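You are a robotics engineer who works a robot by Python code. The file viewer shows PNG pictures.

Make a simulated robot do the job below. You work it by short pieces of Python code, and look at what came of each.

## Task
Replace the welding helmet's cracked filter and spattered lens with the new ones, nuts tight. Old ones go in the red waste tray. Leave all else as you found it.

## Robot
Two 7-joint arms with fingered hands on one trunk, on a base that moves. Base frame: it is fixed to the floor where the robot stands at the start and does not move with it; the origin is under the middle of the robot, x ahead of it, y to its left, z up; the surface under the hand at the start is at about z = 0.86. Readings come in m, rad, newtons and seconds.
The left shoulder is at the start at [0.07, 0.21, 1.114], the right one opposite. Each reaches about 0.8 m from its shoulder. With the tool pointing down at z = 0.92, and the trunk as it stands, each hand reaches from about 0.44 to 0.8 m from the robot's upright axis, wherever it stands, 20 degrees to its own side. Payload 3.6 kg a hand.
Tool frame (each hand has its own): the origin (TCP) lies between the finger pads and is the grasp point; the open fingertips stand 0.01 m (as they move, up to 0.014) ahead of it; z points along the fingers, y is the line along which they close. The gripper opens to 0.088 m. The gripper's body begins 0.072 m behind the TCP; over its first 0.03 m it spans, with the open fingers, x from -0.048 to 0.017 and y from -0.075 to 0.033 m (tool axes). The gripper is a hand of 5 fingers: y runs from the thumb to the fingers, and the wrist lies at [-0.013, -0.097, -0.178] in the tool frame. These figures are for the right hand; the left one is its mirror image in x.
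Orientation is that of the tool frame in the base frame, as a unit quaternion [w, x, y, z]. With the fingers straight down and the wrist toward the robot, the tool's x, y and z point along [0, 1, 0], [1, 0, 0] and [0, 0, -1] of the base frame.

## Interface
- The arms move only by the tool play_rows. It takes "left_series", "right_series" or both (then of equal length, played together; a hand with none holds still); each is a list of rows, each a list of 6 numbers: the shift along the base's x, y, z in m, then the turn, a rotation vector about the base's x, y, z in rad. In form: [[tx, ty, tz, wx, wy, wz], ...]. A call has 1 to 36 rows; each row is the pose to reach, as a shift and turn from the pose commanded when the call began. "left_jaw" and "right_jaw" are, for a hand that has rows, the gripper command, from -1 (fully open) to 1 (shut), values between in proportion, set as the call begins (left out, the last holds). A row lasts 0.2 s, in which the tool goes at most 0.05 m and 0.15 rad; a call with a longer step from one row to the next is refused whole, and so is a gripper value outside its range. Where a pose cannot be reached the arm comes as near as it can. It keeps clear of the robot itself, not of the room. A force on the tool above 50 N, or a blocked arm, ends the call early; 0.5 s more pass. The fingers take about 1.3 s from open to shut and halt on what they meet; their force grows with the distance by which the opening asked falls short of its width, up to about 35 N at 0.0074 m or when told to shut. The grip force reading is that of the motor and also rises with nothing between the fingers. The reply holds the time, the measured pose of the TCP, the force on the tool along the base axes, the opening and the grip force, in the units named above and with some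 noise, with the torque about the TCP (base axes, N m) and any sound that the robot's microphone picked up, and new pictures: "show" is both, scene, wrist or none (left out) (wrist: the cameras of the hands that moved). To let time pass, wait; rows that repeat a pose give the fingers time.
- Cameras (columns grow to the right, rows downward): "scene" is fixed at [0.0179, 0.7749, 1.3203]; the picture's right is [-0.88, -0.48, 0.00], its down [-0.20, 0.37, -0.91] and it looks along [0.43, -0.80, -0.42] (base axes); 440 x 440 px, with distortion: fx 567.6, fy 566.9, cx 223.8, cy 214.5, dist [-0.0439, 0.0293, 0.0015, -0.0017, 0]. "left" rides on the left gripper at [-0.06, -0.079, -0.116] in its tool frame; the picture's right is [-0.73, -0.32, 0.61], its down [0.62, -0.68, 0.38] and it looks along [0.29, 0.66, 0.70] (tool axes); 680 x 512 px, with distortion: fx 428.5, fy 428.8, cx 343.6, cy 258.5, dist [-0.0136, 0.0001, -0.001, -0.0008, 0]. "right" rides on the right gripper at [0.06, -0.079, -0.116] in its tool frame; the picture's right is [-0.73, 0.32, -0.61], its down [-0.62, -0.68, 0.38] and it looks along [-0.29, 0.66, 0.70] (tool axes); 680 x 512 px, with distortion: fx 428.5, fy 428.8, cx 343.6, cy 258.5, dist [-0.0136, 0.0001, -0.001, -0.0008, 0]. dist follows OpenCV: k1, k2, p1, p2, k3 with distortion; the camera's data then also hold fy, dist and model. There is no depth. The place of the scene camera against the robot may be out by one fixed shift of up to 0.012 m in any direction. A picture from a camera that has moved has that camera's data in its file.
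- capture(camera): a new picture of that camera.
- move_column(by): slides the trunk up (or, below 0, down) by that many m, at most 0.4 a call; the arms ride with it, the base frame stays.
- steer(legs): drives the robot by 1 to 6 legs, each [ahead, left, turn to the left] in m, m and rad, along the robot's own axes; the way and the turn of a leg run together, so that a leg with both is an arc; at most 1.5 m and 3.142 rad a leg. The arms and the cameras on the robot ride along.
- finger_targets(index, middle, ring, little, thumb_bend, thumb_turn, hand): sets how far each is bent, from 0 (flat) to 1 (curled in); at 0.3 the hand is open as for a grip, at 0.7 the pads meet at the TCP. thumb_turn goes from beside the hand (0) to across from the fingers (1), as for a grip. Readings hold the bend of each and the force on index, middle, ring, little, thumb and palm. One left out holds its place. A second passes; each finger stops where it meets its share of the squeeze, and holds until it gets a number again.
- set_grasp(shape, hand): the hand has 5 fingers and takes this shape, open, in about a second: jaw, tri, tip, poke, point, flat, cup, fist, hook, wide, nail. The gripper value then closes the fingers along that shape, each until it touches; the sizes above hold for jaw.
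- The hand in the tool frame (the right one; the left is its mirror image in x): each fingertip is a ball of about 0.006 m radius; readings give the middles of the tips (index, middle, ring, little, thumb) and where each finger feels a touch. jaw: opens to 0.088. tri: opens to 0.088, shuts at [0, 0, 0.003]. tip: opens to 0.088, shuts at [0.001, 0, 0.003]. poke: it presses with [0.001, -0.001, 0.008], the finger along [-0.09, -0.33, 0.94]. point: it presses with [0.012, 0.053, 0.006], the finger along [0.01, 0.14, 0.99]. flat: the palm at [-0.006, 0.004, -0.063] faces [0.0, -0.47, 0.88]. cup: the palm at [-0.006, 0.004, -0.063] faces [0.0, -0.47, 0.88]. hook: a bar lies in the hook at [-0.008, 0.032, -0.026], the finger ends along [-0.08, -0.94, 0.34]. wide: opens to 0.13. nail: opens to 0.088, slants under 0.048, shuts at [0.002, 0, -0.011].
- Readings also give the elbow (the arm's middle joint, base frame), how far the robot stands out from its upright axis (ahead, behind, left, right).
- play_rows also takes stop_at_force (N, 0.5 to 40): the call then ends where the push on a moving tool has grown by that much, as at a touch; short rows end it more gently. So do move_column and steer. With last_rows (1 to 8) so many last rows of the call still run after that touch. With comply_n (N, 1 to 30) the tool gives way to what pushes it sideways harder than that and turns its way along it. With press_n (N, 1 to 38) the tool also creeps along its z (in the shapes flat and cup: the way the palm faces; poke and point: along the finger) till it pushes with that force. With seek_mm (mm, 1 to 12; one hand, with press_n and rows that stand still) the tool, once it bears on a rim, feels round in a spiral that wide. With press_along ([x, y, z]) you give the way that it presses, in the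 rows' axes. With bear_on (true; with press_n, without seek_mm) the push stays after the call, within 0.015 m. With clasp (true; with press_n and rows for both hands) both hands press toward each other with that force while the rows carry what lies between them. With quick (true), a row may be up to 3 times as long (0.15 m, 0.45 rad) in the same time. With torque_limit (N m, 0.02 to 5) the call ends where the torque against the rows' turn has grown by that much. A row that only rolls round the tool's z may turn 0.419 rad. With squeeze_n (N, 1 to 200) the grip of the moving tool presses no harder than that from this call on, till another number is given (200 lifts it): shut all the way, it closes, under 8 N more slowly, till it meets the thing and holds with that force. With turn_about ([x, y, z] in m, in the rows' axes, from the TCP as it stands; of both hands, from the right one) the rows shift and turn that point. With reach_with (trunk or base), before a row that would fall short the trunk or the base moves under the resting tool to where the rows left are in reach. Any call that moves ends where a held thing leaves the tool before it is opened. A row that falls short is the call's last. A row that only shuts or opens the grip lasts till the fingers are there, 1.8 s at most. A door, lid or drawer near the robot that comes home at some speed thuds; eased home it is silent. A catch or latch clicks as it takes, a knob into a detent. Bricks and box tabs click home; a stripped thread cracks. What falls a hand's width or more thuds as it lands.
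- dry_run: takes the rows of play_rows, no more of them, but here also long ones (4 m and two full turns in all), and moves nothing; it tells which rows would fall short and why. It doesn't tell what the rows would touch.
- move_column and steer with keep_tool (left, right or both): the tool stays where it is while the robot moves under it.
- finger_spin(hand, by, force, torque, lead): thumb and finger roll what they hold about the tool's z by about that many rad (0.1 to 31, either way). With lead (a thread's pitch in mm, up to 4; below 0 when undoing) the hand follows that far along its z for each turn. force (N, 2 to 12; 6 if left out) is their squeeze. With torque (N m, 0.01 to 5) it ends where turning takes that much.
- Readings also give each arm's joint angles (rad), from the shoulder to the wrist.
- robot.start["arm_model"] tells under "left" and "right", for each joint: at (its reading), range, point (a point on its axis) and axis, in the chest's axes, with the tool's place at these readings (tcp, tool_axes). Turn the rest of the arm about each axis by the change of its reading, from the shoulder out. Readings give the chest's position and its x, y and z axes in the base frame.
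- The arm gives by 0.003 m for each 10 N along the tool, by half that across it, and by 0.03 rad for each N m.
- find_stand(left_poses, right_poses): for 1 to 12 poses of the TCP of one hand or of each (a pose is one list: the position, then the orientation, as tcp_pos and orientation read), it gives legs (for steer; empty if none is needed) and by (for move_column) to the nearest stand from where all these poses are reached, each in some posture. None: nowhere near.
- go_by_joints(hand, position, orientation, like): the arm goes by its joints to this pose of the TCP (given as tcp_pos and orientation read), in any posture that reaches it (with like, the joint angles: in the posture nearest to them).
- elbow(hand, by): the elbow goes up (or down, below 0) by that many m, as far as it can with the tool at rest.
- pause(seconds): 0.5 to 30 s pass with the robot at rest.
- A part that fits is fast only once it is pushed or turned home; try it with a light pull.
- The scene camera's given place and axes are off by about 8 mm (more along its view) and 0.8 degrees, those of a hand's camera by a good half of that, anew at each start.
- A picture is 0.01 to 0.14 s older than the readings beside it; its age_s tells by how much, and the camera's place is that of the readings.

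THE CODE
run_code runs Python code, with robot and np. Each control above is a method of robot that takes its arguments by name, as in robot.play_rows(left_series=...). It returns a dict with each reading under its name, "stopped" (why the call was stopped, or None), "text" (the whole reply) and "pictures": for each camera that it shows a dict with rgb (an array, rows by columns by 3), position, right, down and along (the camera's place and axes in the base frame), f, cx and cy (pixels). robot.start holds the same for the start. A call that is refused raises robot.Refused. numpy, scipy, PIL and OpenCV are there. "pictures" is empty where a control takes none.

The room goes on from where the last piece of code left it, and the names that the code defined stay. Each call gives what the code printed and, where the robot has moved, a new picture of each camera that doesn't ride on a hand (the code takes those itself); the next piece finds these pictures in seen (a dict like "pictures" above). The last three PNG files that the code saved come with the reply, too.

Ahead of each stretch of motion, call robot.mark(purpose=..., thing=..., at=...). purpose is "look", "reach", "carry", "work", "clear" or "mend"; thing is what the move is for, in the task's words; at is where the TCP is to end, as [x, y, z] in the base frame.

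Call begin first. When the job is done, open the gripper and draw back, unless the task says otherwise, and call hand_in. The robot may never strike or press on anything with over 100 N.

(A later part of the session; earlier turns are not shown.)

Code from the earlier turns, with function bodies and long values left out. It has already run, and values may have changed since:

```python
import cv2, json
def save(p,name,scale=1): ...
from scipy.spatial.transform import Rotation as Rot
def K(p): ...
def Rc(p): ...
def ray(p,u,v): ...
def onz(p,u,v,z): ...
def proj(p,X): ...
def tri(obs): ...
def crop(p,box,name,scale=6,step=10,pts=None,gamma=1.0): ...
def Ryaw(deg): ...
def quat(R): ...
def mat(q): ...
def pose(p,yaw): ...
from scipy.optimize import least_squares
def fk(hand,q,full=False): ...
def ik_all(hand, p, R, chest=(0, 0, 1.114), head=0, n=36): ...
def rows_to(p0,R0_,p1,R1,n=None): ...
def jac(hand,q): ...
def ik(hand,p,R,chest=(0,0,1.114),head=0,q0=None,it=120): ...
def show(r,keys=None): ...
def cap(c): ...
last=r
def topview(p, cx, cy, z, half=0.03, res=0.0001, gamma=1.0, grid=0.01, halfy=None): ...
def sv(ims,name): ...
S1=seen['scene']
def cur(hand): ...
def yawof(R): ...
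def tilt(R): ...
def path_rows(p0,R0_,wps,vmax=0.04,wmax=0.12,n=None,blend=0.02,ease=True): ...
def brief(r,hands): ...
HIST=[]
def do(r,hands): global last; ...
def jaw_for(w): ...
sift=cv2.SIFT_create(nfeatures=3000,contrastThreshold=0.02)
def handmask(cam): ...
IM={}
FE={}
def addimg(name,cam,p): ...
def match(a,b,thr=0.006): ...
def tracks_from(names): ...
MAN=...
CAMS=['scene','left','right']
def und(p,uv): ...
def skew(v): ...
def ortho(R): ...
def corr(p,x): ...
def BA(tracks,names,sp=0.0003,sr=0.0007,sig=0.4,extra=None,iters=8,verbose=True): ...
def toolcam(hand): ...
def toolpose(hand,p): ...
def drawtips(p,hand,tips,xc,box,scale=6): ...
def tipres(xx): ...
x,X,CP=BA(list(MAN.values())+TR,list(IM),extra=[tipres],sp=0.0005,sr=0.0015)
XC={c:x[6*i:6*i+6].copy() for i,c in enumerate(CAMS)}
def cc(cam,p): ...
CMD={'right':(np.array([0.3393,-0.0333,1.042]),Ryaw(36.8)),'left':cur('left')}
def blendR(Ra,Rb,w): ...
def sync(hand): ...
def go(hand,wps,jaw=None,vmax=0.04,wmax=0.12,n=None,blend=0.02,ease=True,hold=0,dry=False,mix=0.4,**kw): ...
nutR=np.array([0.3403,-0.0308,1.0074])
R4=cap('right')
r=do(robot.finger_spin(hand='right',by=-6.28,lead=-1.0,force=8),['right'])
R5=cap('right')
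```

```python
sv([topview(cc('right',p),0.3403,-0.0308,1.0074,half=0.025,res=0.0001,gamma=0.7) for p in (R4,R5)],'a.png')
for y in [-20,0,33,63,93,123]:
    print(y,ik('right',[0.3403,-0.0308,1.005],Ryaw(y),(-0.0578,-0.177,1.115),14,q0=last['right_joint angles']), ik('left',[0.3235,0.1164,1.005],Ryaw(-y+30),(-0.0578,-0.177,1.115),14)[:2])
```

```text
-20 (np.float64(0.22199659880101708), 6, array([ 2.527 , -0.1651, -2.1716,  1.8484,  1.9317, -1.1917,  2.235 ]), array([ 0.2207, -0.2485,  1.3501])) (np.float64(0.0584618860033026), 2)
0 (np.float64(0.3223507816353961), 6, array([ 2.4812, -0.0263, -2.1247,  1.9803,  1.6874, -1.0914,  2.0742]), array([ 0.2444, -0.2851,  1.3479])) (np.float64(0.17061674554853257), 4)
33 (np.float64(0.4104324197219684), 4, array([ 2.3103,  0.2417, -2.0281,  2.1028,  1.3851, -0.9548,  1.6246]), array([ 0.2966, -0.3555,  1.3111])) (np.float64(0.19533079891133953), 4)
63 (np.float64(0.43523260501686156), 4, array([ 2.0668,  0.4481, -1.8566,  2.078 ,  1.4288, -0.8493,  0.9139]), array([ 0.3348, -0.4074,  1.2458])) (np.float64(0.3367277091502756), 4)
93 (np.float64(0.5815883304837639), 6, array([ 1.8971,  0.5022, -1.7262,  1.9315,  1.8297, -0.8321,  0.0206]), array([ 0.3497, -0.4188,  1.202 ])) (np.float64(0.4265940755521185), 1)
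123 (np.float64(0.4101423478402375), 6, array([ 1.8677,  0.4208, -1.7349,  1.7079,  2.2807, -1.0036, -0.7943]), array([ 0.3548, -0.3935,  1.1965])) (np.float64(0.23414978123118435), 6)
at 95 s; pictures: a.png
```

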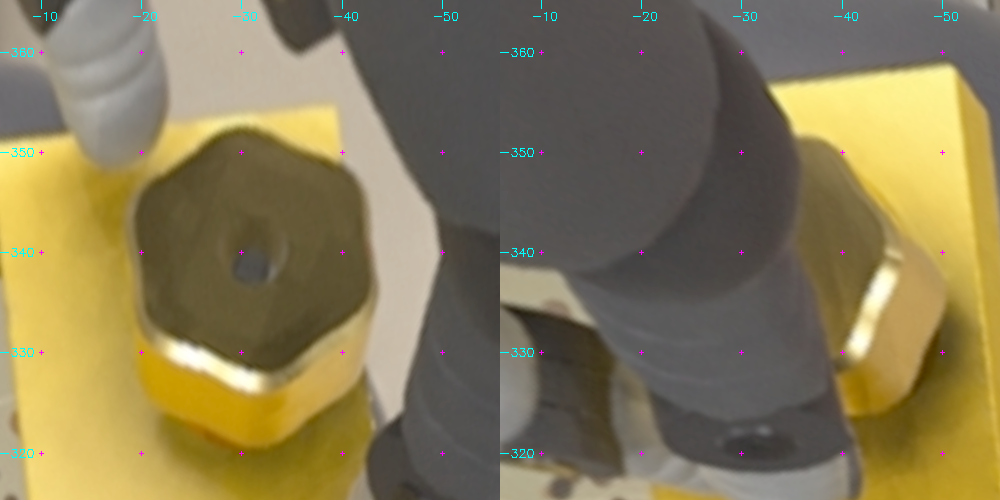

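```python
addimg('R4','right',R4);addimg('R5','right',R5)
crop(R5,(240,100,460,260),'a.png',5,gamma=0.8)
crop(R5,(240,280,440,470),'b.png',5,gamma=0.8)
TR=tracks_from(list(IM));print(len(TR))
```

```text
S R0 8; S R1 7; S R2 34; S R3 44; S L0 18; S L1 39; S R4 13; S R5 8; R0 R1 132; R0 R2 142; R0 R3 100; R0 L0 17; R0 L1 139; R0 R4 120; R1 R2 140; R1 R3 98; R1 L0 6; R1 L1 110; R1 R4 106; R2 R3 411; R2 L0 62; R2 L1 212; R2 R4 294; R2 R5 23; R3 L0 45; R3 L1 173; R3 R4 342; R3 R5 14; L0 L1 192; L0 R4 34; L1 R4 172; 891
at 95 s; pictures: a.png, b.png
```

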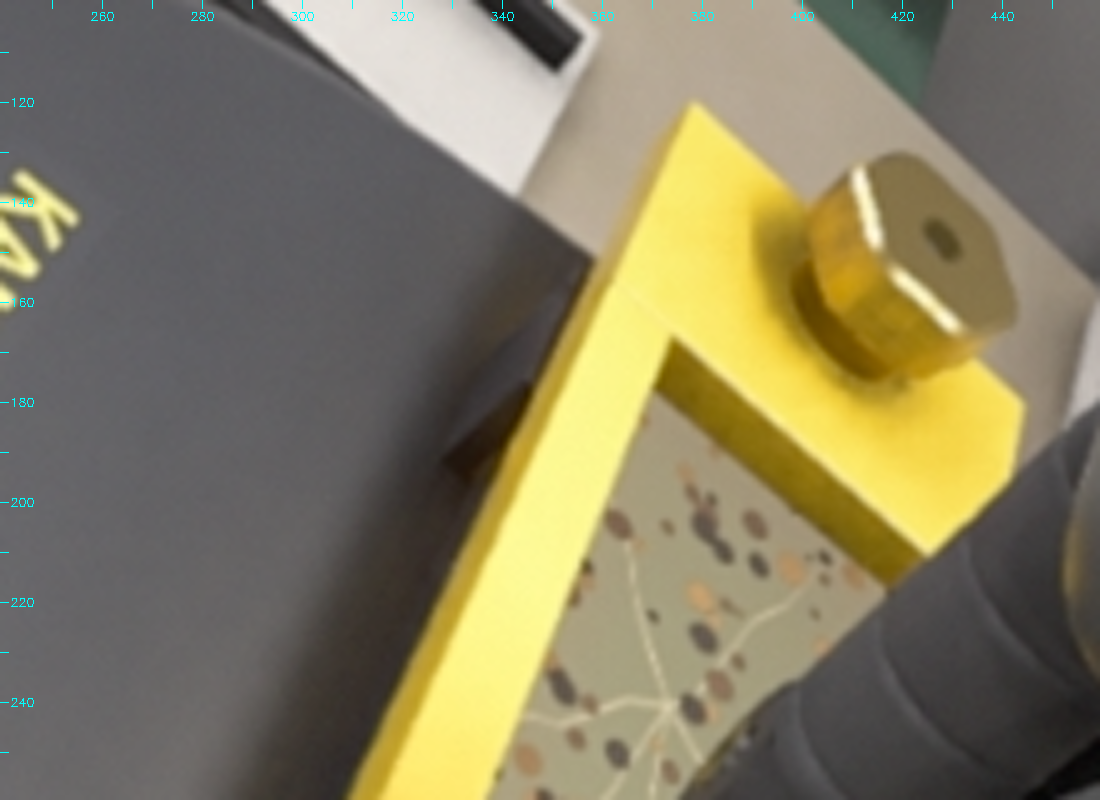

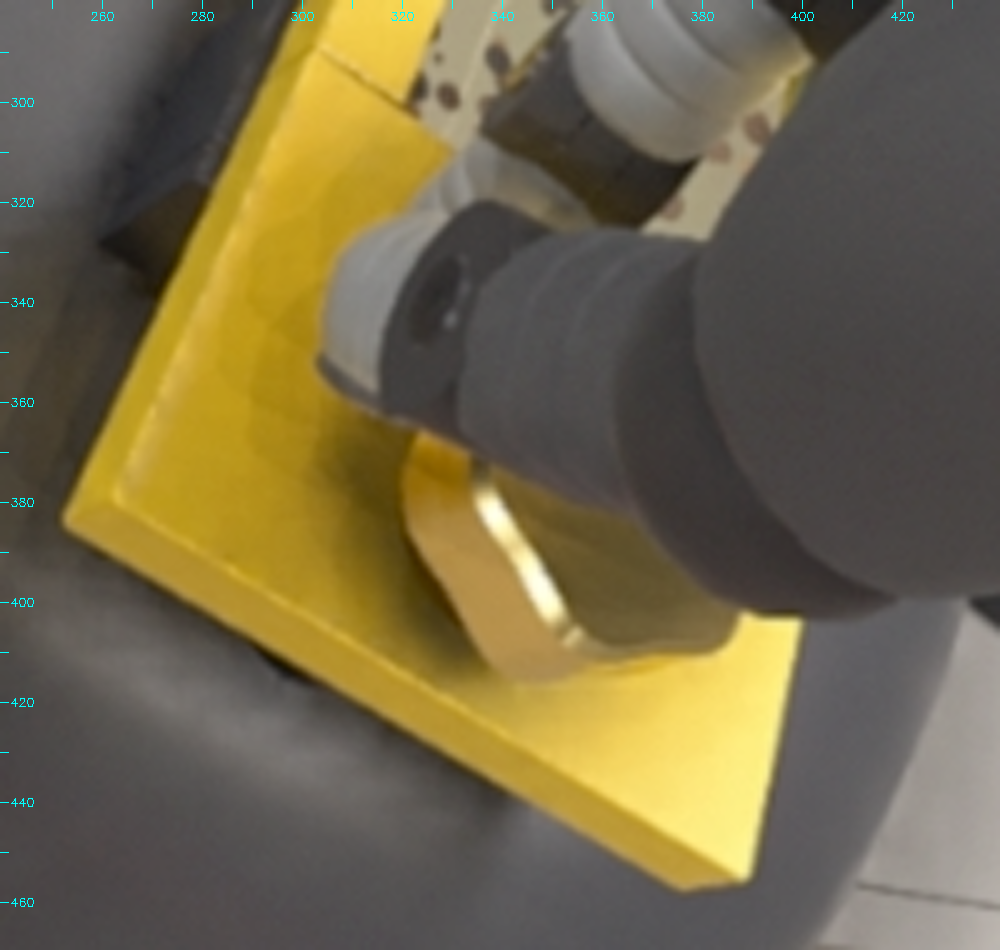

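```python
MAN['nutL']['R5']=(428,147.3);MAN['fNL']['R5']=(378.3,119.3);MAN['fFL']['R5']=(444.8,180.5);MAN['fNR']['R5']=(262.3,379.2);MAN['fFR']['R5']=(389.7,455.7)
MAN['fFR']['R4']=(379.5,341);MAN['nutR']['R4']=(343.5,334.5);MAN['fNR']['R4']=(277.5,426)
x,X,CP=BA(list(MAN.values())+TR,list(IM),extra=[tipres],sp=0.0005,sr=0.0015)
for i,k in enumerate(MAN): print(k,X[i],{n:(proj(CP[n],X[i])[0]-uv).round(1) for n,uv in MAN[k].items()})
print(tipres(x).round(1))
sv([topview(CP[p],0.3403,-0.0308,X[0][2],half=0.025,res=0.0001,gamma=0.7) for p in ('R4','R5')],'a.png')
```

```text
median err 0.16144751046876257
scene [-0.6  8.2  5.6  4.5 -2.6  2.2] +- [2.5 2.3 1.8 2.9 3.2 2.6]
left [-4.3 -1.7 -3.5 -3.2 -9.2  2.8] +- [0.6 0.5 0.8 2.  2.3 1.8]
right [ 1.1 -1.1  1.2 -6.9 -3.1  6.2] +- [0.3 0.4 0.6 2.  1.5 1.5]
S [-0.    0.06  0.04  0.1  -0.06  0.05]
R0 [ 0.18  0.01  0.14 -0.19  0.89  0.76]
R1 [ 0.18 -0.24  0.28 -0.36 -0.01  0.14]
R2 [-0.43 -0.03 -0.67  1.25  0.15  0.52]
R3 [-0.03  0.54 -0.52 -0.23 -1.48 -1.37]
L0 [-0.51 -0.15 -0.76 -0.    0.01 -0.68]
L1 [ 0.47  0.09  0.66 -0.17 -0.45  0.86]
R4 [ 0.06 -0.06  0.36 -0.86 -0.02 -1.15]
R5 [ 0.27  0.06  0.53 -0.6   0.59  1.58]
nutR [ 0.3405 -0.0311  1.0072] {'R3': array([-0. ,  0.2]), 'R2': array([-0.1, -0. ]), 'S': array([0. , 0.2]), 'R4': array([ 0.1, -0.2])}
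nutL [0.3234 0.1158 1.0075] {'R3': array([ 0.1, -0.1]), 'R2': array([-0.1,  0.1]), 'S': array([0.2, 0.1]), 'R5': array([-0. ,  0.1])}
fFR [ 0.3714 -0.0415  0.9906] {'R3': array([0. , 0.3]), 'R2': array([0. , 0.1]), 'R0': array([-0.1, -0.3]), 'R1': array([0.2, 0.4]), 'S': array([-0.1,  0.2]), 'R5': array([-0.2, -0.3]), 'R4': array([ 0.3, -0.4])}
fNR [ 0.3137 -0.0484  0.9907] {'R3': array([-0.4,  0.3]), 'R2': array([ 0.3, -0.7]), 'S': array([0.5, 0.1]), 'R5': array([-0.2, -0. ]), 'R4': array([ 2.7, -0.4])}
fFL [0.3508 0.1333 0.9913] {'R3': array([-0.1, -0.2]), 'R2': array([ 0.1, -0.1]), 'L1': array([ 0.2, -0.1]), 'S': array([-0.8,  0.4]), 'R5': array([-0.1,  0.1])}
fNL [0.2931 0.1257 0.992 ] {'R3': array([-0.2,  0.1]), 'S': array([-0.5, -0.5]), 'R5': array([0.2, 0.1])}
screwR [ 0.3956 -0.0832  0.8795] {'R3': array([ 0. , -0.2]), 'R2': array([0. , 0.3]), 'R0': array([-0.1, -0.1]), 'R1': array([0.1, 0. ])}
brR [ 0.407  -0.0884  0.8744] {'R1': array([-0.2, -0. ]), 'R0': array([0.4, 0.1]), 'R2': array([-0.1, -0.2])}
brL [0.3746 0.1878 0.8752] {'L1': array([0., 0.]), 'S': array([-0.1, -0. ])}
[-0.4 -0.5 -0.2 -0.6  0.  -0.6  0.   1.4  0.2 -1.   0.4  0.4 -0.9  0.3 -0.3  0.2 -0.1  0.   0.1 -0.2]
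at 95 s; pictures: a.png
```

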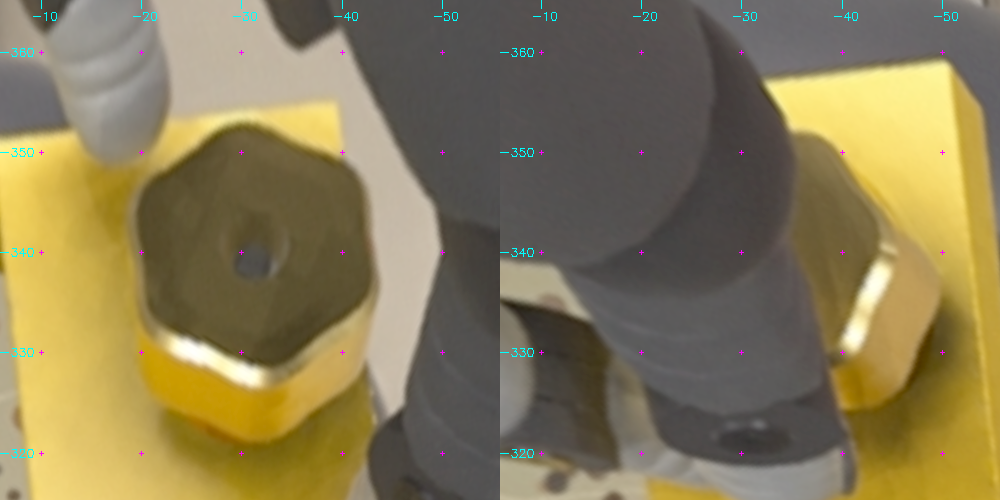

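```python
XC={c:x[6*i:6*i+6].copy() for i,c in enumerate(CAMS)}
nutR=np.array([0.3405,-0.0311,1.0073]);nutL=np.array([0.3234,0.1160,1.0073])
CMD['right']=(np.array([0.3260,-0.0271,1.0063]),cur('right')[1])
robot.mark(purpose='mend',thing='right nut',at=[0.3405,-0.0311,1.005])
go('right',[([0.3245,-0.030,1.006],Ryaw(92))],jaw=jaw_for(0.042),n=4,ease=False)
go('right',[([0.3405,-0.0311,1.0052],Ryaw(80)),([0.3405,-0.0311,1.0052],Ryaw(0))],vmax=0.012,wmax=0.14,blend=0.004)
R6=cap('right');print(toolpose('right',R6)[0])
sv(topview(cc('right',R6),0.3405,-0.0311,1.0073,half=0.03,res=0.0001,gamma=0.7),'a.png')
```

```text
t 96.6 stopped: None
right pos [0.3256, -0.0295, 1.0055] yaw 92.1 tilt [0. 0.] F [0.4, 0.0, 0.4] T [0.0, 0.01, -0.04] w 0.0408 gf 0.0 tip
   ff [0.0, 0.0, 0.1, 0.0, 0.0, 0.0] tips [0.0007, 0.0262, 0.0036] [-0.0084, -0.0032, -0.0406] [-0.0002, -0.0273, 0.0017] q [1.789, 0.511, -1.583, 1.997, 1.686, -0.937, 0.152]
  * right joints allow a turn about the tool's z of: [2.269, -1.396]
t 99.6 stopped: None
right pos [0.3411, -0.0304, 1.0043] yaw 0.0 tilt [0. 0.] F [0.0, 0.9, 0.2] T [0.0, 0.0, -0.01] w 0.0403 gf 0.0 tip
   ff [0.0, 0.0, 0.0, 0.0, 0.0, 0.0] tips [0.0007, 0.0262, 0.0036] [-0.0084, -0.0032, -0.0406] [-0.0002, -0.0273, 0.0017] q [2.339, 0.059, -2.0, 1.99, 1.574, -1.269, 2.091]
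  * right joints allow a turn about the tool's z of: [0.698, -2.967]
[ 0.3402 -0.031   1.0058]
at 100 s; pictures: scene, a.png
```

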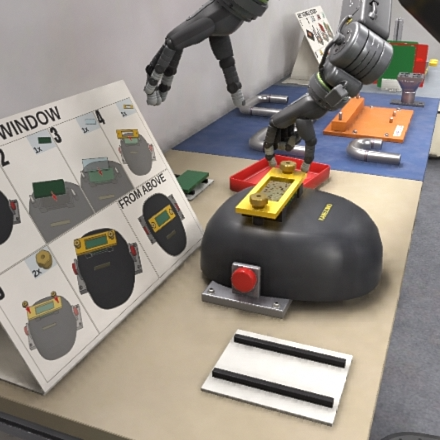

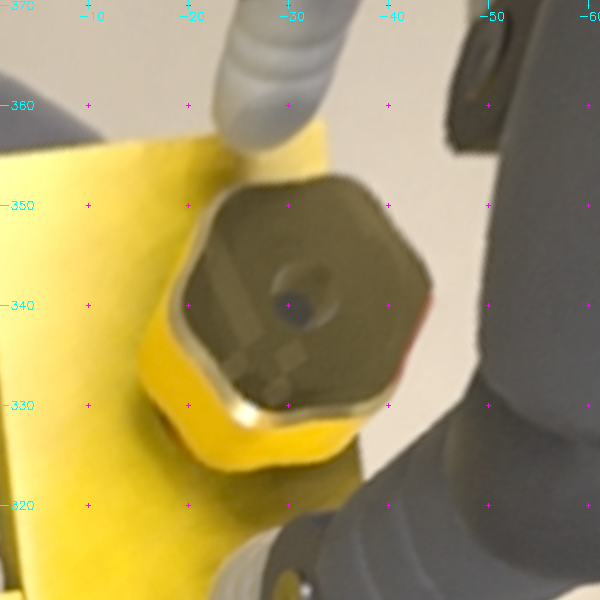

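```python
def rows_do(hand,rows,jaw=None,quiet=False,**kw):
    global last
    a={hand+'_series':[list(map(float,r)) for r in rows]}
    if jaw is not None: a[hand+'_jaw']=jaw
    r=robot.play_rows(**a,**kw)
    if quiet: last=r;HIST.append(r)
    else: do(r,[hand])
    return r
Z6=[0]*6
robot.mark(purpose='work',thing='right nut',at=[0.3405,-0.0311,1.017])
rows_do('right',[Z6],jaw=1,squeeze_n=14)
R7=cap('right')
go('right',[([0.3405,-0.0311,1.0053],Ryaw(30))],wmax=0.12,hold=0,torque_limit=0.4,mix=0.2)
R8=cap('right')
sv([topview(cc('right',p),0.3405,-0.0311,1.0073,half=0.03,res=0.00012,gamma=0.7) for p in (R7,R8)],'a.png')
```

```text
t 101.7 stopped: None
right pos [0.3411, -0.0304, 1.0041] yaw 0.0 tilt [ 0.08 -0.08] F [1.2, -0.7, -0.6] T [0.02, 0.0, 0.0] w 0.0201 gf 13.7 tip
   ff [13.0, 0.1, 0.0, 0.0, 12.7, 0.1] tips [0.0004, 0.017, 0.0028] [-0.0074, -0.0031, -0.0472] [0.0007, -0.0161, 0.0022] q [2.339, 0.058, -1.998, 1.99, 1.574, -1.271, 2.093]
  * left_mean force: [-0.1, 0.05, 0.01]
  * right_mean force: [0.04, -0.05, -0.03]
  * right_touch: [[-0.0008, 0.0139, 0.0033], -, -, -, [-0.0005, -0.0117, 0.0024]]
  * right joints allow a turn about the tool's z of: [0.698, -2.967]
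t 103.3 stopped: None
right pos [0.3408, -0.0309, 1.0054] yaw 29.9 tilt [ 0.1  -0.06] F [-1.7, -0.5, 0.4] T [0.02, -0.02, -0.08] w 0.0197 gf 14.4 tip
   ff [12.6, 0.0, 0.0, 0.0, 14.0, 0.1] tips [-0.0002, 0.016, 0.0035] [-0.0072, -0.0022, -0.049] [0.0007, -0.0161, 0.0022] q [2.309, 0.236, -2.009, 2.103, 1.395, -1.005, 1.674]
  * right_touch: [[0.0002, 0.0138, 0.0027], -, -, -, [0.0017, -0.0122, 0.0021]]
  * right joints allow a turn about the tool's z of: [1.222, -2.443]
at 103 s; pictures: scene, a.png
```

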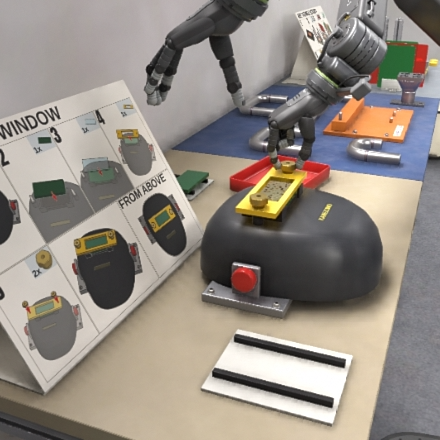

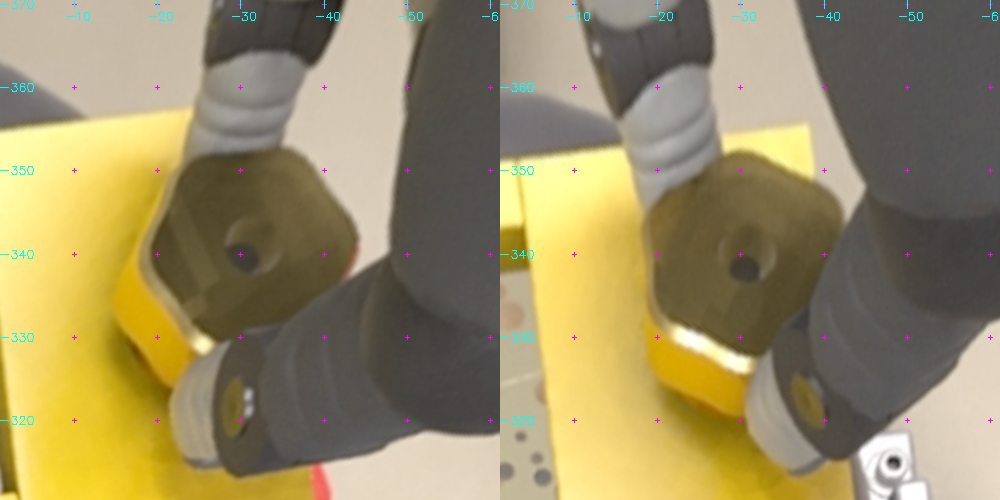

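```python
def roll_rows(deg,step=0.25,dz=0.0,pre=0):
    a=np.radians(deg);n=int(np.ceil(abs(a)/step+1.2))
    w=np.ones(n);w[0]=0.6;w[-1]=0.4
    if n>2: w[-2]=0.8
    t=np.cumsum(w)/w.sum()
    return [Z6]*pre+[[0,0,dz*k,0,0,a*k] for k in t]
def roll(hand,deg,jaw=None,pre=0,dz=0.0,step=0.25,quiet=True,**kw):
    r=rows_do(hand,roll_rows(deg,step,dz,pre),jaw=jaw,quiet=quiet,**kw)
    p,R=CMD[hand]
    if r['stopped']: sync(hand)
    else: CMD[hand]=(p+[0,0,dz],Rot.from_euler('z',deg,degrees=True).as_matrix()@R)
    if quiet: one(hand)
    return r
def one(hand):
    r=last;R=mat(r[hand+'_orientation'])
    print('t',r['time'],r[hand+'_tcp_pos'],'yaw %.1f'%yawof(R),tilt(R).round(1),'F',r[hand+'_force'],'Tz',r[hand+'_wrist_torque'][2],'w',r[hand+'_gripper_width'],'gf',r[hand+'_gripper_force'],r['stopped'] or '',[l for l in r['text'].split('\n') if 'sound' in l or 'hear' in l] or '')
roll('right',90,quiet=False)
R9=cap('right')
roll('right',-120,jaw=jaw_for(0.038),pre=1)
R10=cap('right')
sv([topview(cc('right',p),0.3405,-0.0311,1.0073,half=0.03,res=0.00012,gamma=0.7) for p in (R9,R10)],'a.png')
save(R9,'b.png',1.3)
```

```text
t 105.5 stopped: None
right pos [0.3419, -0.0326, 1.0066] yaw 120.0 tilt [0.19 0.17] F [0.7, 1.3, 0.2] T [0.0, -0.02, -0.02] w 0.0192 gf 13.6 tip
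   ff [13.2, 0.1, 0.1, 0.0, 12.7, 0.0] tips [-0.0002, 0.016, 0.0035] [-0.0072, -0.0022, -0.049] [0.0009, -0.0154, 0.0029] q [1.815, 0.45, -1.651, 1.751, 2.171, -1.021, -0.675]
  * right_touch: [[0.0004, 0.0139, 0.0032], -, -, -, [-0.0009, -0.0116, 0.0029]]
  * right joints allow a turn about the tool's z of: [2.793, -0.873]
t 109.3 [0.3422, -0.0294, 1.0062] yaw -0.2 [-0.  -0.3] F [0.2, -0.4, 0.1] Tz 0.01 w 0.0359 gf 0.1
at 109 s; pictures: scene, a.png, b.png
```

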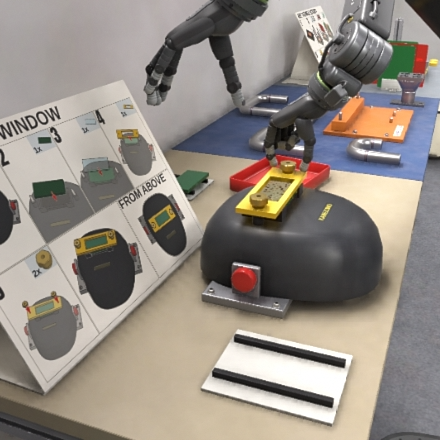

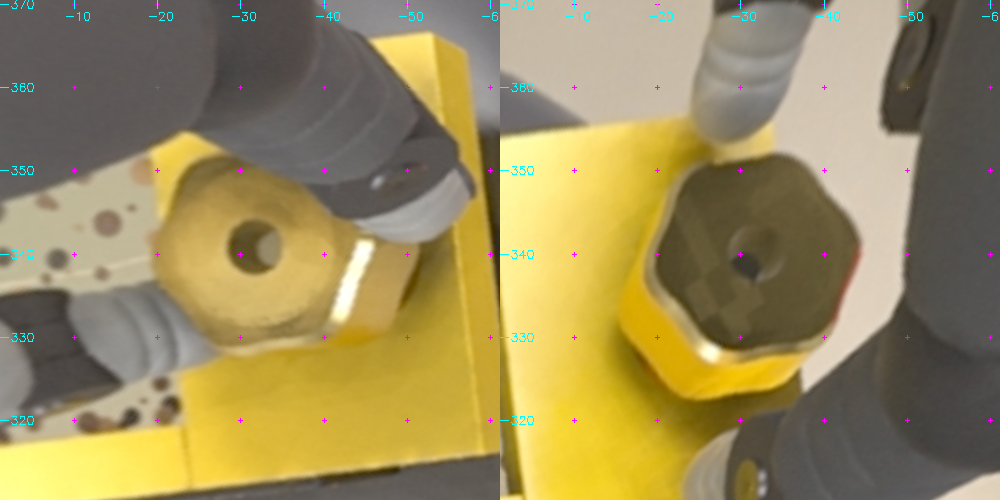

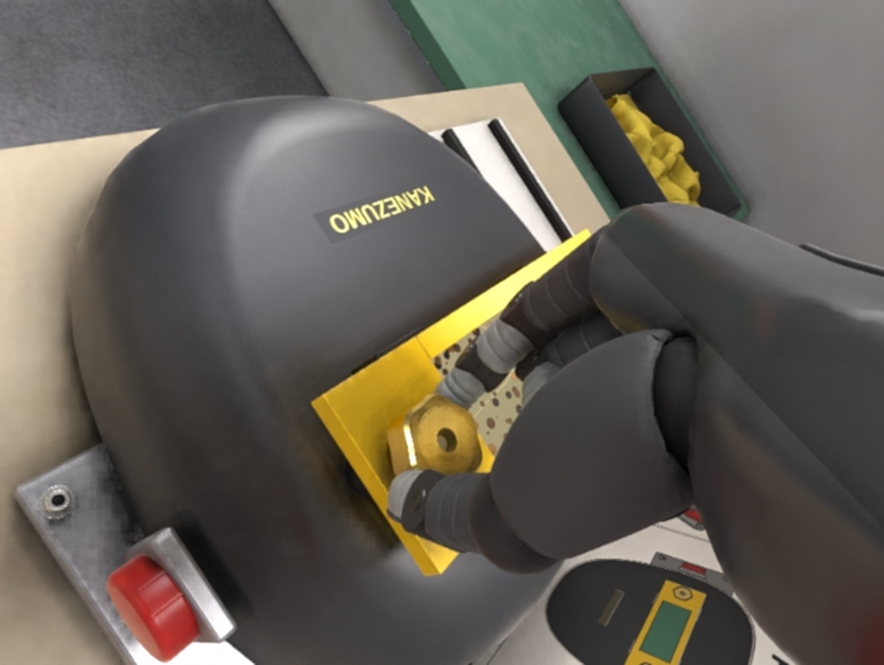

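```python
def buildmap(tracks,X,CP):
    pts=[];des=[]
    idx={n:{tuple(k.round(2)):i for i,k in enumerate(FE[n][0])} for n in FE}
    for i,t in enumerate(tracks):
        if i not in X: continue
        if max(np.linalg.norm(proj(CP[n],X[i])[0]-uv) for n,uv in t.items() if n in CP)>0.8: continue
        ds=[ray(CP[n],*uv)[1] for n,uv in t.items() if n in CP]
        if min(a@b for a in ds for b in ds)>np.cos(0.15): continue
        for n,uv in t.items():
            if uv in idx[n]: pts.append(X[i]);des.append(FE[n][1][idx[n][uv]])
    return np.array(pts),np.array(des)
MP,MD=buildmap(list(MAN.values())+TR,X,CP);print(len(MP))
def feats(cam,p):
    g=cv2.cvtColor(p['rgb'],cv2.COLOR_RGB2GRAY);g2=cv2.resize(g,None,fx=2,fy=2,interpolation=cv2.INTER_CUBIC)
    m=None if cam=='scene' else cv2.resize(handmask(cam),None,fx=2,fy=2,interpolation=cv2.INTER_NEAREST)
    k,d=sift.detectAndCompute(g2,m)
    return np.array([[(a.pt[0]-0.75)/2,(a.pt[1]-0.75)/2] for a in k]),d
MAPMASK=np.ones(len(MP),bool)
def reg(cam,p,verbose=True):
    q=cc(cam,p);k,d=feats(cam,p)
    mp,md=MP[MAPMASK],MD[MAPMASK]
    uv=proj(q,mp);front=((mp-q['position'])@q['along'])>0.03
    A=[];B=[];used=set()
    for m in sorted(cv2.BFMatcher().match(d,md),key=lambda m:m.distance):
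        key=tuple(mp[m.trainIdx])
        if m.distance<260 and front[m.trainIdx] and np.linalg.norm(uv[m.trainIdx]-k[m.queryIdx])<8 and key not in used:
            A.append(mp[m.trainIdx]);B.append(k[m.queryIdx]);used.add(key)
    if len(A)<6:
        if verbose: print('reg: few',len(A))
        return q
    A=np.array(A);B=np.array(B);z=np.zeros(6)
    for kk in (4,1.5,0.6,0.6):
        e=np.linalg.norm(proj(corr(q,z),A)-B,axis=1);w=1/np.sqrt(1+(e/kk)**2)/0.5
        z=least_squares(lambda z:np.r_[((proj(corr(q,z),A)-B)*w[:,None]).ravel(),z[:3]/0.0006,z[3:]/0.002],z,x_scale=1e-3).x
    e=np.linalg.norm(proj(corr(q,z),A)-B,axis=1)
    if verbose: print('reg n',len(A),'med %.2f'%np.median(e),'corr',(z*1000).round(1))
    return corr(q,z)
def tcp_of(hand,q):
    tc=corr(toolcam(hand),XC[hand]);R=Rc(q)@Rc(tc).T;return q['position']-R@tc['position'],R
ims=[]
for p in (R4,R6,R10):
    q=reg('right',p);t,R=tcp_of('right',q);print(t,yawof(R),tilt(R),toolpose('right',p)[0])
    ims.append(topview(q,0.3405,-0.0311,1.0073,half=0.02,res=0.0001,gamma=0.6,grid=0.005))
sv(ims,'a.png')
```

```text
1831
reg n 308 med 0.16 corr [ 0.1 -0.   0.4 -0.8 -0.1 -1.1]
[ 0.3397 -0.0317  1.0047] 33.44337143240398 [-0.1398 -0.3268] [ 0.3394 -0.0316  1.0049]
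reg n 55 med 0.42 corr [-0.5  0.5  0.5  2.1 -1.2 -1.7]
[ 0.3402 -0.0308  1.005 ] 0.05529191816506998 [-0.0291  0.104 ] [ 0.3402 -0.031   1.0058]
reg n 55 med 0.53 corr [-0.4 -0.3 -0.6  2.9 -1.9  1.2]
[ 0.3405 -0.0315  1.005 ] -0.09346517780656975 [ 0.1409 -0.2221] [ 0.3405 -0.0327  1.0047]
at 109 s; pictures: a.png
```

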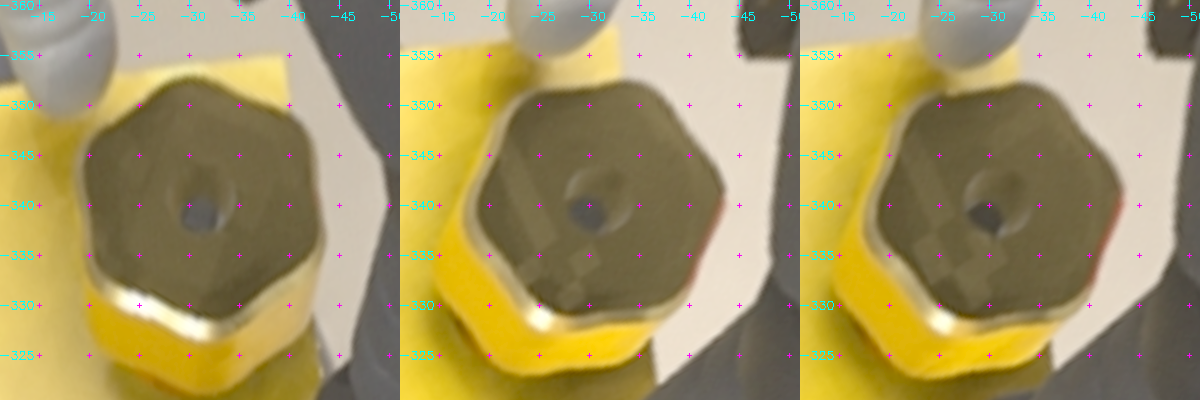

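```python
turnsR=1/3
def stroke(hand,deg,dz=0.0,sq=None,back=True,wopen=0.038,**kw):
    if sq: kw['squeeze_n']=sq
    r=roll(hand,deg,jaw=1,pre=1,dz=dz,**kw)
    if r['stopped'] or not back: return r
    return roll(hand,-deg,jaw=jaw_for(wopen),pre=1,step=0.33)
for i in range(3):
    r=stroke('right',120,dz=0.0003,sq=10,torque_limit=0.4)
    if r['stopped']: break
    turnsR+=1/3
R11=cap('right');q=reg('right',R11);t,R=tcp_of('right',q);print(t,yawof(R),tilt(R),toolpose('right',R11)[0])
sv([topview(q_,0.3405,-0.0311,1.0073,half=0.02,res=0.0001,gamma=0.6,grid=0.005) for q_ in (reg('right',R10),q)],'a.png')
save(R11,'b.png',1.3)
```

```text
t 113.0 [0.3421, -0.0294, 1.0062] yaw 119.9 [-0.2 -0.1] F [1.1, 3.4, -0.3] Tz -0.02 w 0.0158 gf 9.8  
t 116.2 [0.3404, -0.0309, 1.0066] yaw 0.2 [-0.1 -0.2] F [-0.2, 0.0, -0.5] Tz 0.0 w 0.038 gf 0.1  
t 119.8 [0.3404, -0.0306, 1.0066] yaw 119.8 [0.1 0.1] F [0.7, 1.4, -0.2] Tz -0.02 w 0.0208 gf 9.4  
t 123.2 [0.3418, -0.0302, 1.0066] yaw -0.2 [ 0.1 -0.2] F [0.2, 0.8, 0.5] Tz 0.01 w 0.0371 gf 0.0  
t 126.8 [0.3414, -0.0301, 1.0065] yaw 119.9 [0.2 0.3] F [0.1, 5.1, -0.1] Tz -0.04 w 0.0193 gf 10.0  
t 130.0 [0.3413, -0.0307, 1.0085] yaw -0.2 [-0.1  0.1] F [0.1, 0.7, 0.1] Tz 0.01 w 0.039 gf 0.1  
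reg n 57 med 0.38 corr [-0.6 -0.2  0.   2.   0.1  1.9]
[ 0.3399 -0.0316  1.0071] -0.06953303144250043 [0.0514 0.1536] [ 0.3397 -0.0324  1.0074]
reg n 55 med 0.53 corr [-0.4 -0.3 -0.6  2.9 -1.9  1.2]
at 130 s; pictures: scene, a.png, b.png
```

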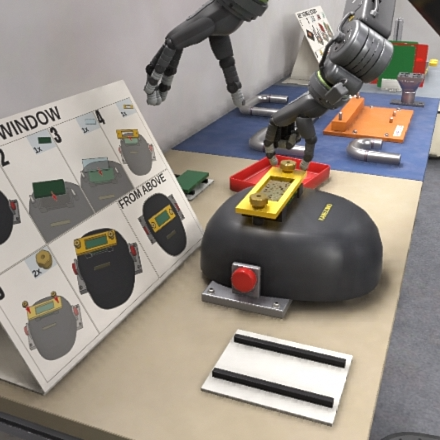

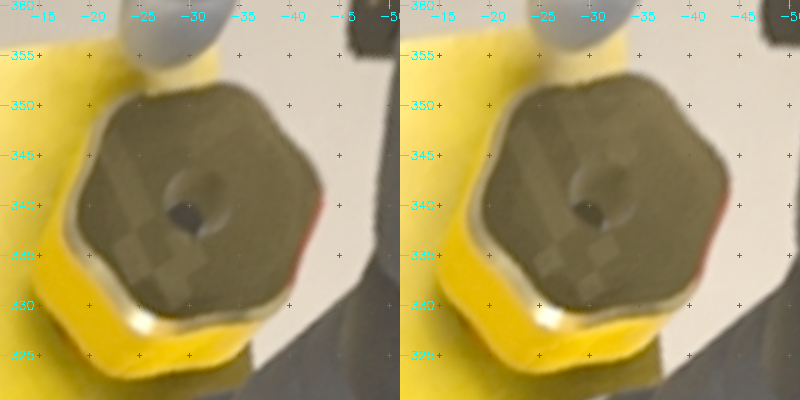

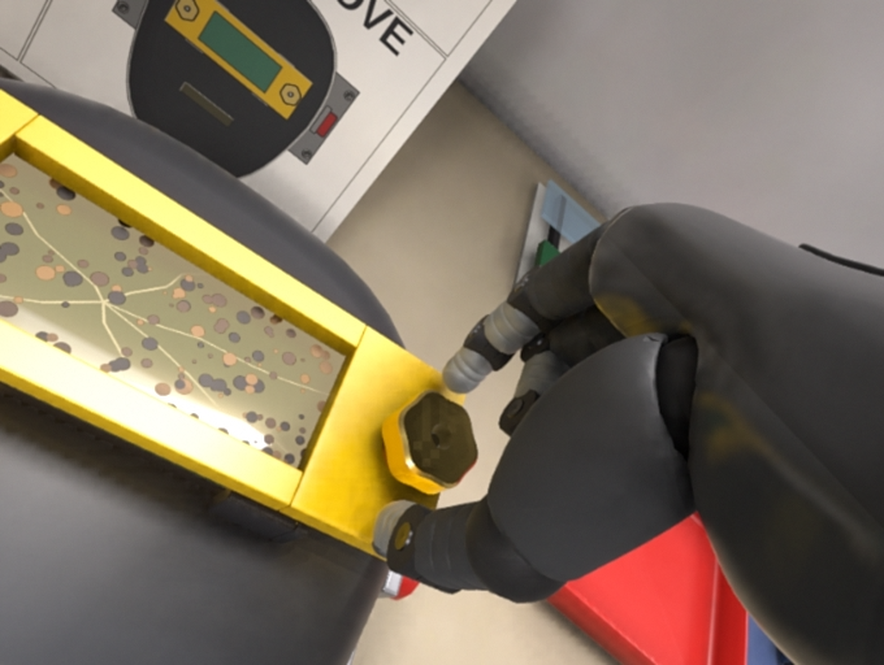

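```python
print(robot.dry_run(right_series=roll_rows(150,0.25))['text'])
rr=roll_rows(150,0.25);rr2=[[0,0,0,0,0,a[5]+rr[-1][5]] for a in roll_rows(-180,0.3)]
print(robot.dry_run(right_series=rr+rr2)['text'])
for y in [-30,-20,0,120,150,160]:
    print(y,ik('right',[0.3405,-0.0311,1.012],Ryaw(y),(-0.0578,-0.177,1.115),14,q0=last['right_joint angles']))
print(last['text'])
```

```text
every row is in reach
right fingertips at the last pose, as now bent (base frame): [[0.319, -0.019, 1.004], [0.348, -0.026, 1.047], [0.357, -0.016, 1.053], [0.363, -0.008, 1.059], [0.363, -0.044, 1.004]]
every row is in reach
right fingertips at the last pose, as now bent (base frame): [[0.363, -0.044, 1.004], [0.334, -0.036, 1.047], [0.325, -0.046, 1.053], [0.319, -0.054, 1.059], [0.319, -0.019, 1.004]]
-30 (np.float64(0.16154346347673898), 6, array([ 2.554 , -0.2226, -2.1999,  1.7674,  2.0714, -1.2522,  2.2822]), array([ 0.2085, -0.2344,  1.3508]))
-20 (np.float64(0.21906403247653738), 6, array([ 2.544 , -0.1601, -2.1699,  1.8437,  1.9494, -1.1947,  2.215 ]), array([ 0.2173, -0.2508,  1.3536]))
0 (np.float64(0.3202735562760193), 6, array([ 2.4967, -0.0196, -2.1205,  1.9754,  1.7074, -1.0934,  2.0532]), array([ 0.2414, -0.2879,  1.3512]))
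120 (np.float64(0.43889911282126304), 6, array([ 1.8993,  0.4304, -1.7493,  1.7268,  2.2797, -0.9748, -0.7375]), array([ 0.3521, -0.3971,  1.2046]))
150 (np.float64(0.1386736291072248), 6, array([ 1.9233,  0.2713, -1.8274,  1.4783,  2.5624, -1.275 , -1.3668]), array([ 0.3506, -0.3492,  1.2135]))
160 (np.float64(0.03844334607728217), 6, array([ 1.9534,  0.2021, -1.8865,  1.3979,  2.6406, -1.3753, -1.5611]), array([ 0.3459, -0.3291,  1.2216]))
time: 130.0
left_tcp_pos: [0.3752, 0.189, 1.1512]
left_orientation: [-0.001, 0.616, 0.788, -0.001]
left_force: [0.0, 0.2, 0.3]
left_wrist_torque: [-0.01, 0.0, -0.03]
left_gripper_width: 0.0879
left_gripper_force: 0.2
left_shape: jaw
left_bend: [0.3, 0.3, 0.3, 0.3, 0.3, 0.97]
left_finger forces: [0.0, 0.1, 0.0, 0.0, 0.0, 0.0]
left_fingertips: [[-0.0055, 0.0492, 0.0028], [0.0097, 0.0498, 0.0033], [0.0231, 0.0503, 0.0001], [0.0356, 0.0483, -0.0158], [0.0009, -0.0497, 0.0006]]
left_joint angles: [-0.328, 2.332, 0.644, 1.854, 1.871, -1.038, 0.771]
left_elbow: [-0.0024, 0.2704, 1.3202]
right_tcp_pos: [0.3413, -0.0307, 1.0085]
right_orientation: [-0.001, 0.708, 0.706, 0.0]
right_force: [0.1, 0.7, 0.1]
right_wrist_torque: [0.05, 0.0, 0.01]
right_gripper_width: 0.039
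right_gripper_force: 0.1
right_shape: tip
right_bend: [0.52, 0.93, 0.95, 0.96, 0.51, 1.0]
right_finger forces: [0.1, 0.0, 0.0, 0.0, 0.0, 0.0]
right_fingertips: [[-0.0002, 0.0247, 0.0021], [-0.0083, -0.0035, -0.0396], [-0.0208, -0.0062, -0.0454], [-0.0312, -0.0065, -0.0522], [-0.0001, -0.0256, 0.0015]]
right_joint angles: [2.402, 0.031, -2.047, 1.99, 1.623, -1.201, 2.086]
right_elbow: [0.2636, -0.299, 1.3339]
right joints allow a turn about the tool's z of: [0.698, -2.967]
trunk travel left (down, up): [-0.652, 0.288]
robot x, y, heading: [-0.0626, -0.1751, 0.244]
stands out: [0.574, 0.267, 0.501, 0.275]
chest position: [-0.0579, -0.1762, 1.1156]
chest axes: [[0.9705, 0.241, -0.0024], [-0.241, 0.9705, -0.001], [0.0021, 0.0016, 1.0]]
at 130 s; pictures: scene
```

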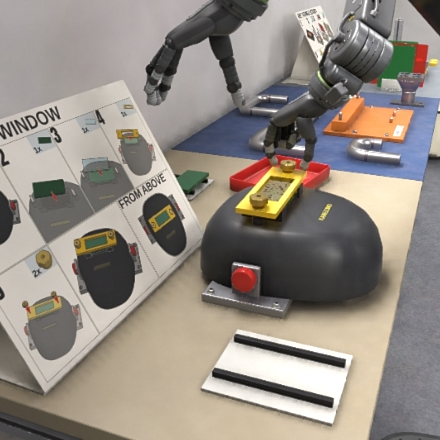

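```python
def undo_stroke(hand,deg,sq=10,pull=0.002,pitch=0.001,step=0.25):
    dz=pitch*deg/360
    rows=roll_rows(deg,step,dz,1);e=list(rows[-1]);e[2]+=pull;rows+=[e,e,e]
    r=rows_do(hand,rows,jaw=1,quiet=True,squeeze_n=sq,torque_limit=0.5)
    p,R=CMD[hand]
    if r['stopped']: sync(hand)
    else: CMD[hand]=(p+[0,0,dz+pull],Rot.from_euler('z',deg,degrees=True).as_matrix()@R)
    one(hand);print('   mean',r.get(hand+'_mean force'),'touch',r.get(hand+'_touch'))
    return r
def back_stroke(hand,deg,d=(0,0,0),wopen=0.038,step=0.33):
    rows=roll_rows(deg,step,0,0)
    d=np.array(d,float)
    rows=[Z6,list(d)+[0,0,0]][(0 if np.any(d) else 1):]+[list(d)+r_[3:] for r_ in rows]
    if np.any(d): rows=rows[1:]
    r=rows_do(hand,rows,jaw=jaw_for(wopen),quiet=True)
    p,R=CMD[hand]
    if r['stopped']: sync(hand)
    else: CMD[hand]=(p+d,Rot.from_euler('z',deg,degrees=True).as_matrix()@R)
    one(hand);return r
r=undo_stroke('right',152);turnsR+=152/360
Ra=cap('right');save(Ra,'b.png',1.3)
q=reg('right',Ra);print(tcp_of('right',q)[0],toolpose('right',Ra)[0])
```

```text
t 134.4 [0.3415, -0.0319, 1.0076] yaw 151.8 [0.1 0.1] F [-0.8, -0.1, -3.4] Tz -0.02 w 0.0212 gf 10.4  
   mean [-1.18, -0.58, -2.53] touch [[0.0016, 0.0134, 0.0029], None, None, None, [0.0004, -0.013, 0.0017]]
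reg: few 0
[ 0.3403 -0.0314  1.0082] [ 0.3403 -0.0314  1.0082]
at 134 s; pictures: scene, b.png
```

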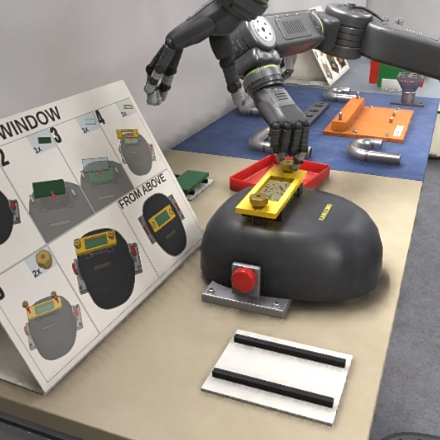

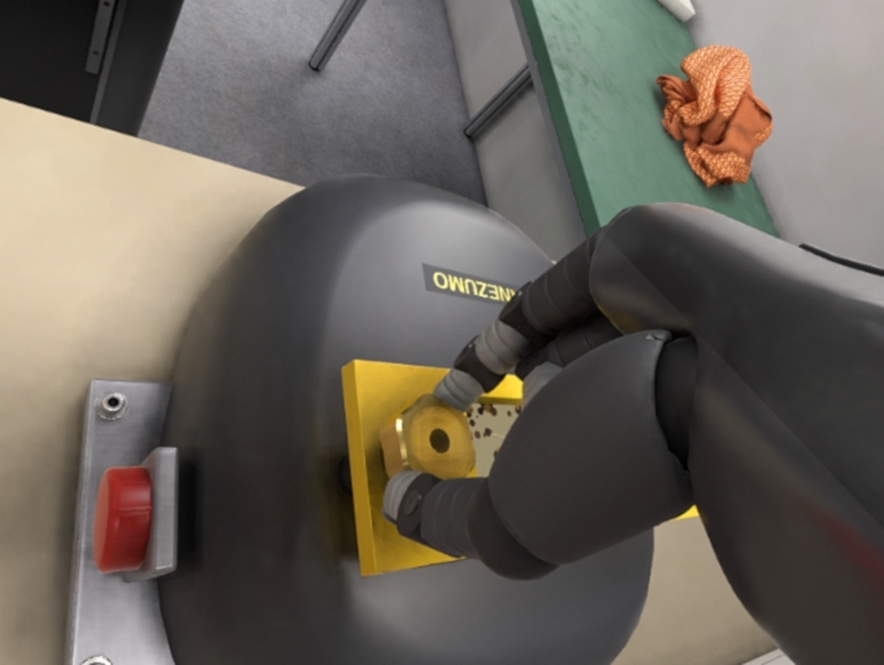

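```python
def back_stroke(hand,deg,d=(0,0,0),wopen=0.038,step=0.33):
    rows=roll_rows(deg,step,0,0);d=np.array(d,float)
    rows=[Z6]+[list(d*r_[5]/rows[-1][5])+r_[3:] for r_ in rows]
    r=rows_do(hand,rows,jaw=jaw_for(wopen),quiet=True)
    p,R=CMD[hand]
    if r['stopped']: sync(hand)
    else: CMD[hand]=(p+d,Rot.from_euler('z',deg,degrees=True).as_matrix()@R)
    one(hand);return r
ims=[]
for i in range(3):
    r=back_stroke('right',-180,d=(0,0,-0.002))
    if r['stopped']: break
    p=cap('right');q=reg('right',p);print('   ',tcp_of('right',q)[0],toolpose('right',p)[0],'turns',turnsR)
    ims.append(topview(q,0.3405,-0.0311,1.0073+0.001*turnsR,half=0.02,res=0.0001,gamma=0.6,grid=0.005))
    r=undo_stroke('right',180);turnsR+=0.5
    if r['stopped'] or r['right_mean force'][2]>-1.3: break
sv(ims,'a.png');print(turnsR)
Ra=cap('right');save(Ra,'b.png',1.3)
```

```text
t 138.4 [0.342, -0.0311, 1.0077] yaw -28.2 [ 0.1 -0.1] F [-0.2, 0.2, -0.1] Tz -0.01 w 0.0375 gf 0.2  
reg n 15 med 1.01 corr [-0.9  0.3 -0.8 -0.4 -0.1  1.1]
    [ 0.3397 -0.0315  1.0077] [ 0.3404 -0.0327  1.0078] turns 1.7555555555555555
t 143.0 [0.3408, -0.0296, 1.008] yaw 152.1 [-0.5  0.1] F [1.4, 2.4, -2.8] Tz -0.03 w 0.0192 gf 10.0  
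   mean [1.44, 2.6, -2.07] touch [[0.0009, 0.0121, 0.0036], None, None, None, [0.0005, -0.0138, 0.0017]]
t 147.0 [0.3411, -0.0298, 1.0076] yaw -28.2 [ 0.2 -0. ] F [1.0, -0.6, 1.2] Tz 0.0 w 0.0391 gf 0.1  
reg n 15 med 0.58 corr [-0.1  0.2 -0.2  1.8 -0.8 -1.2]
    [ 0.3402 -0.031   1.0091] [ 0.3402 -0.0312  1.0091] turns 2.2555555555555555
t 151.8 [0.3406, -0.0309, 1.0105] yaw 151.8 [0.1 0.2] F [-0.3, 0.1, -0.3] Tz 0.0 w 0.0227 gf 9.7  
   mean [0.23, 0.07, -0.52] touch [[0.0015, 0.0131, 0.0026], None, None, None, [0.0, -0.0134, 0.0017]]
2.7555555555555555
at 152 s; pictures: scene, a.png, b.png
```

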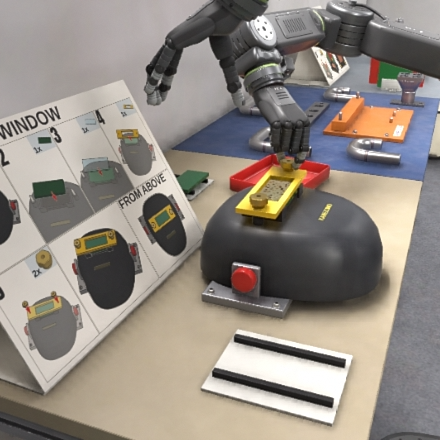

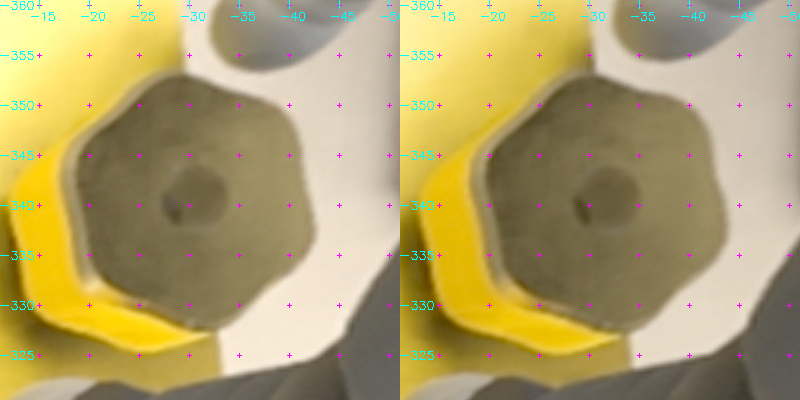

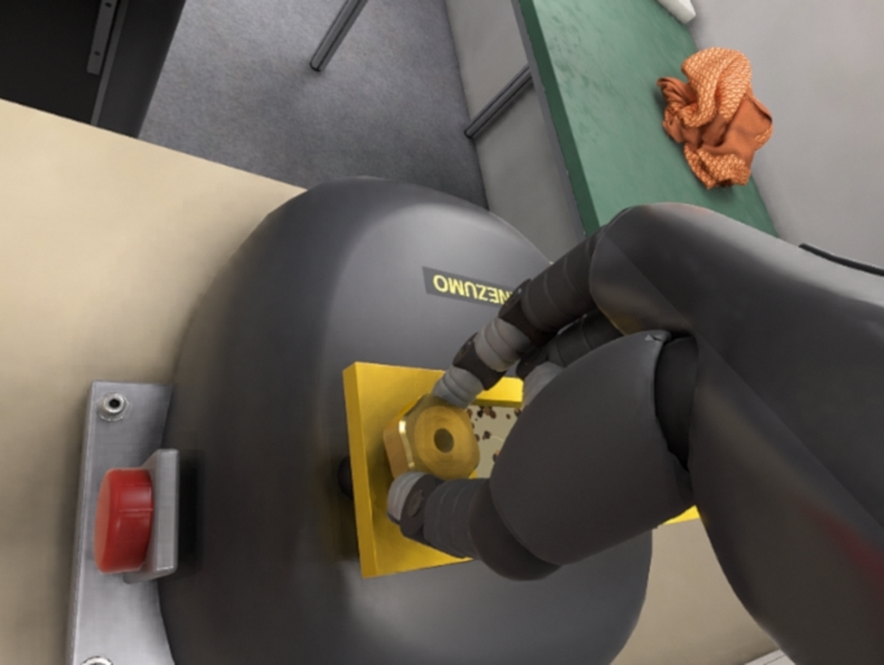

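```python
RfreeR=Ra
print(CMD['right'][0],toolpose('right',Ra)[0])
CMD['right']=(np.array([0.3405,-0.0312,1.0108]),Ryaw(151.9))
robot.mark(purpose='carry',thing='right nut',at=[0.49,-0.125,0.875])
go('right',[([0.3405,-0.0312,1.03],Ryaw(151.9))],vmax=0.005,stop_at_force=4)
Rb=cap('right')
sv([cv2.resize(p['rgb'][270:420,260:420],None,fx=4,fy=4,interpolation=cv2.INTER_CUBIC) for p in (Ra,Rb)],'a.png')
crop(seen['scene'],(240,120,330,210),'b.png',8)
```

```text
[ 0.3406 -0.0311  1.0096] [ 0.3386 -0.0317  1.0098]
t 153.4 stopped: None
right pos [0.3417, -0.0318, 1.0292] yaw 151.8 tilt [0.14 0.22] F [0.5, 0.5, -0.9] T [0.02, 0.02, -0.01] w 0.0228 gf 10.3 tip
   ff [9.3, 0.0, 0.0, 0.1, 9.4, 0.0] tips [0.0014, 0.016, 0.0034] [-0.0071, -0.0017, -0.0488] [0.0013, -0.0176, 0.0016] q [1.836, 0.286, -1.641, 1.463, 2.435, -1.395, -1.281]
  * right_touch: [[0.0011, 0.012, 0.0036], -, -, -, [0.0009, -0.0129, 0.0019]]
  * right joints allow a turn about the tool's z of: [2.094, -0.175]
at 153 s; pictures: scene, a.png, b.png
```

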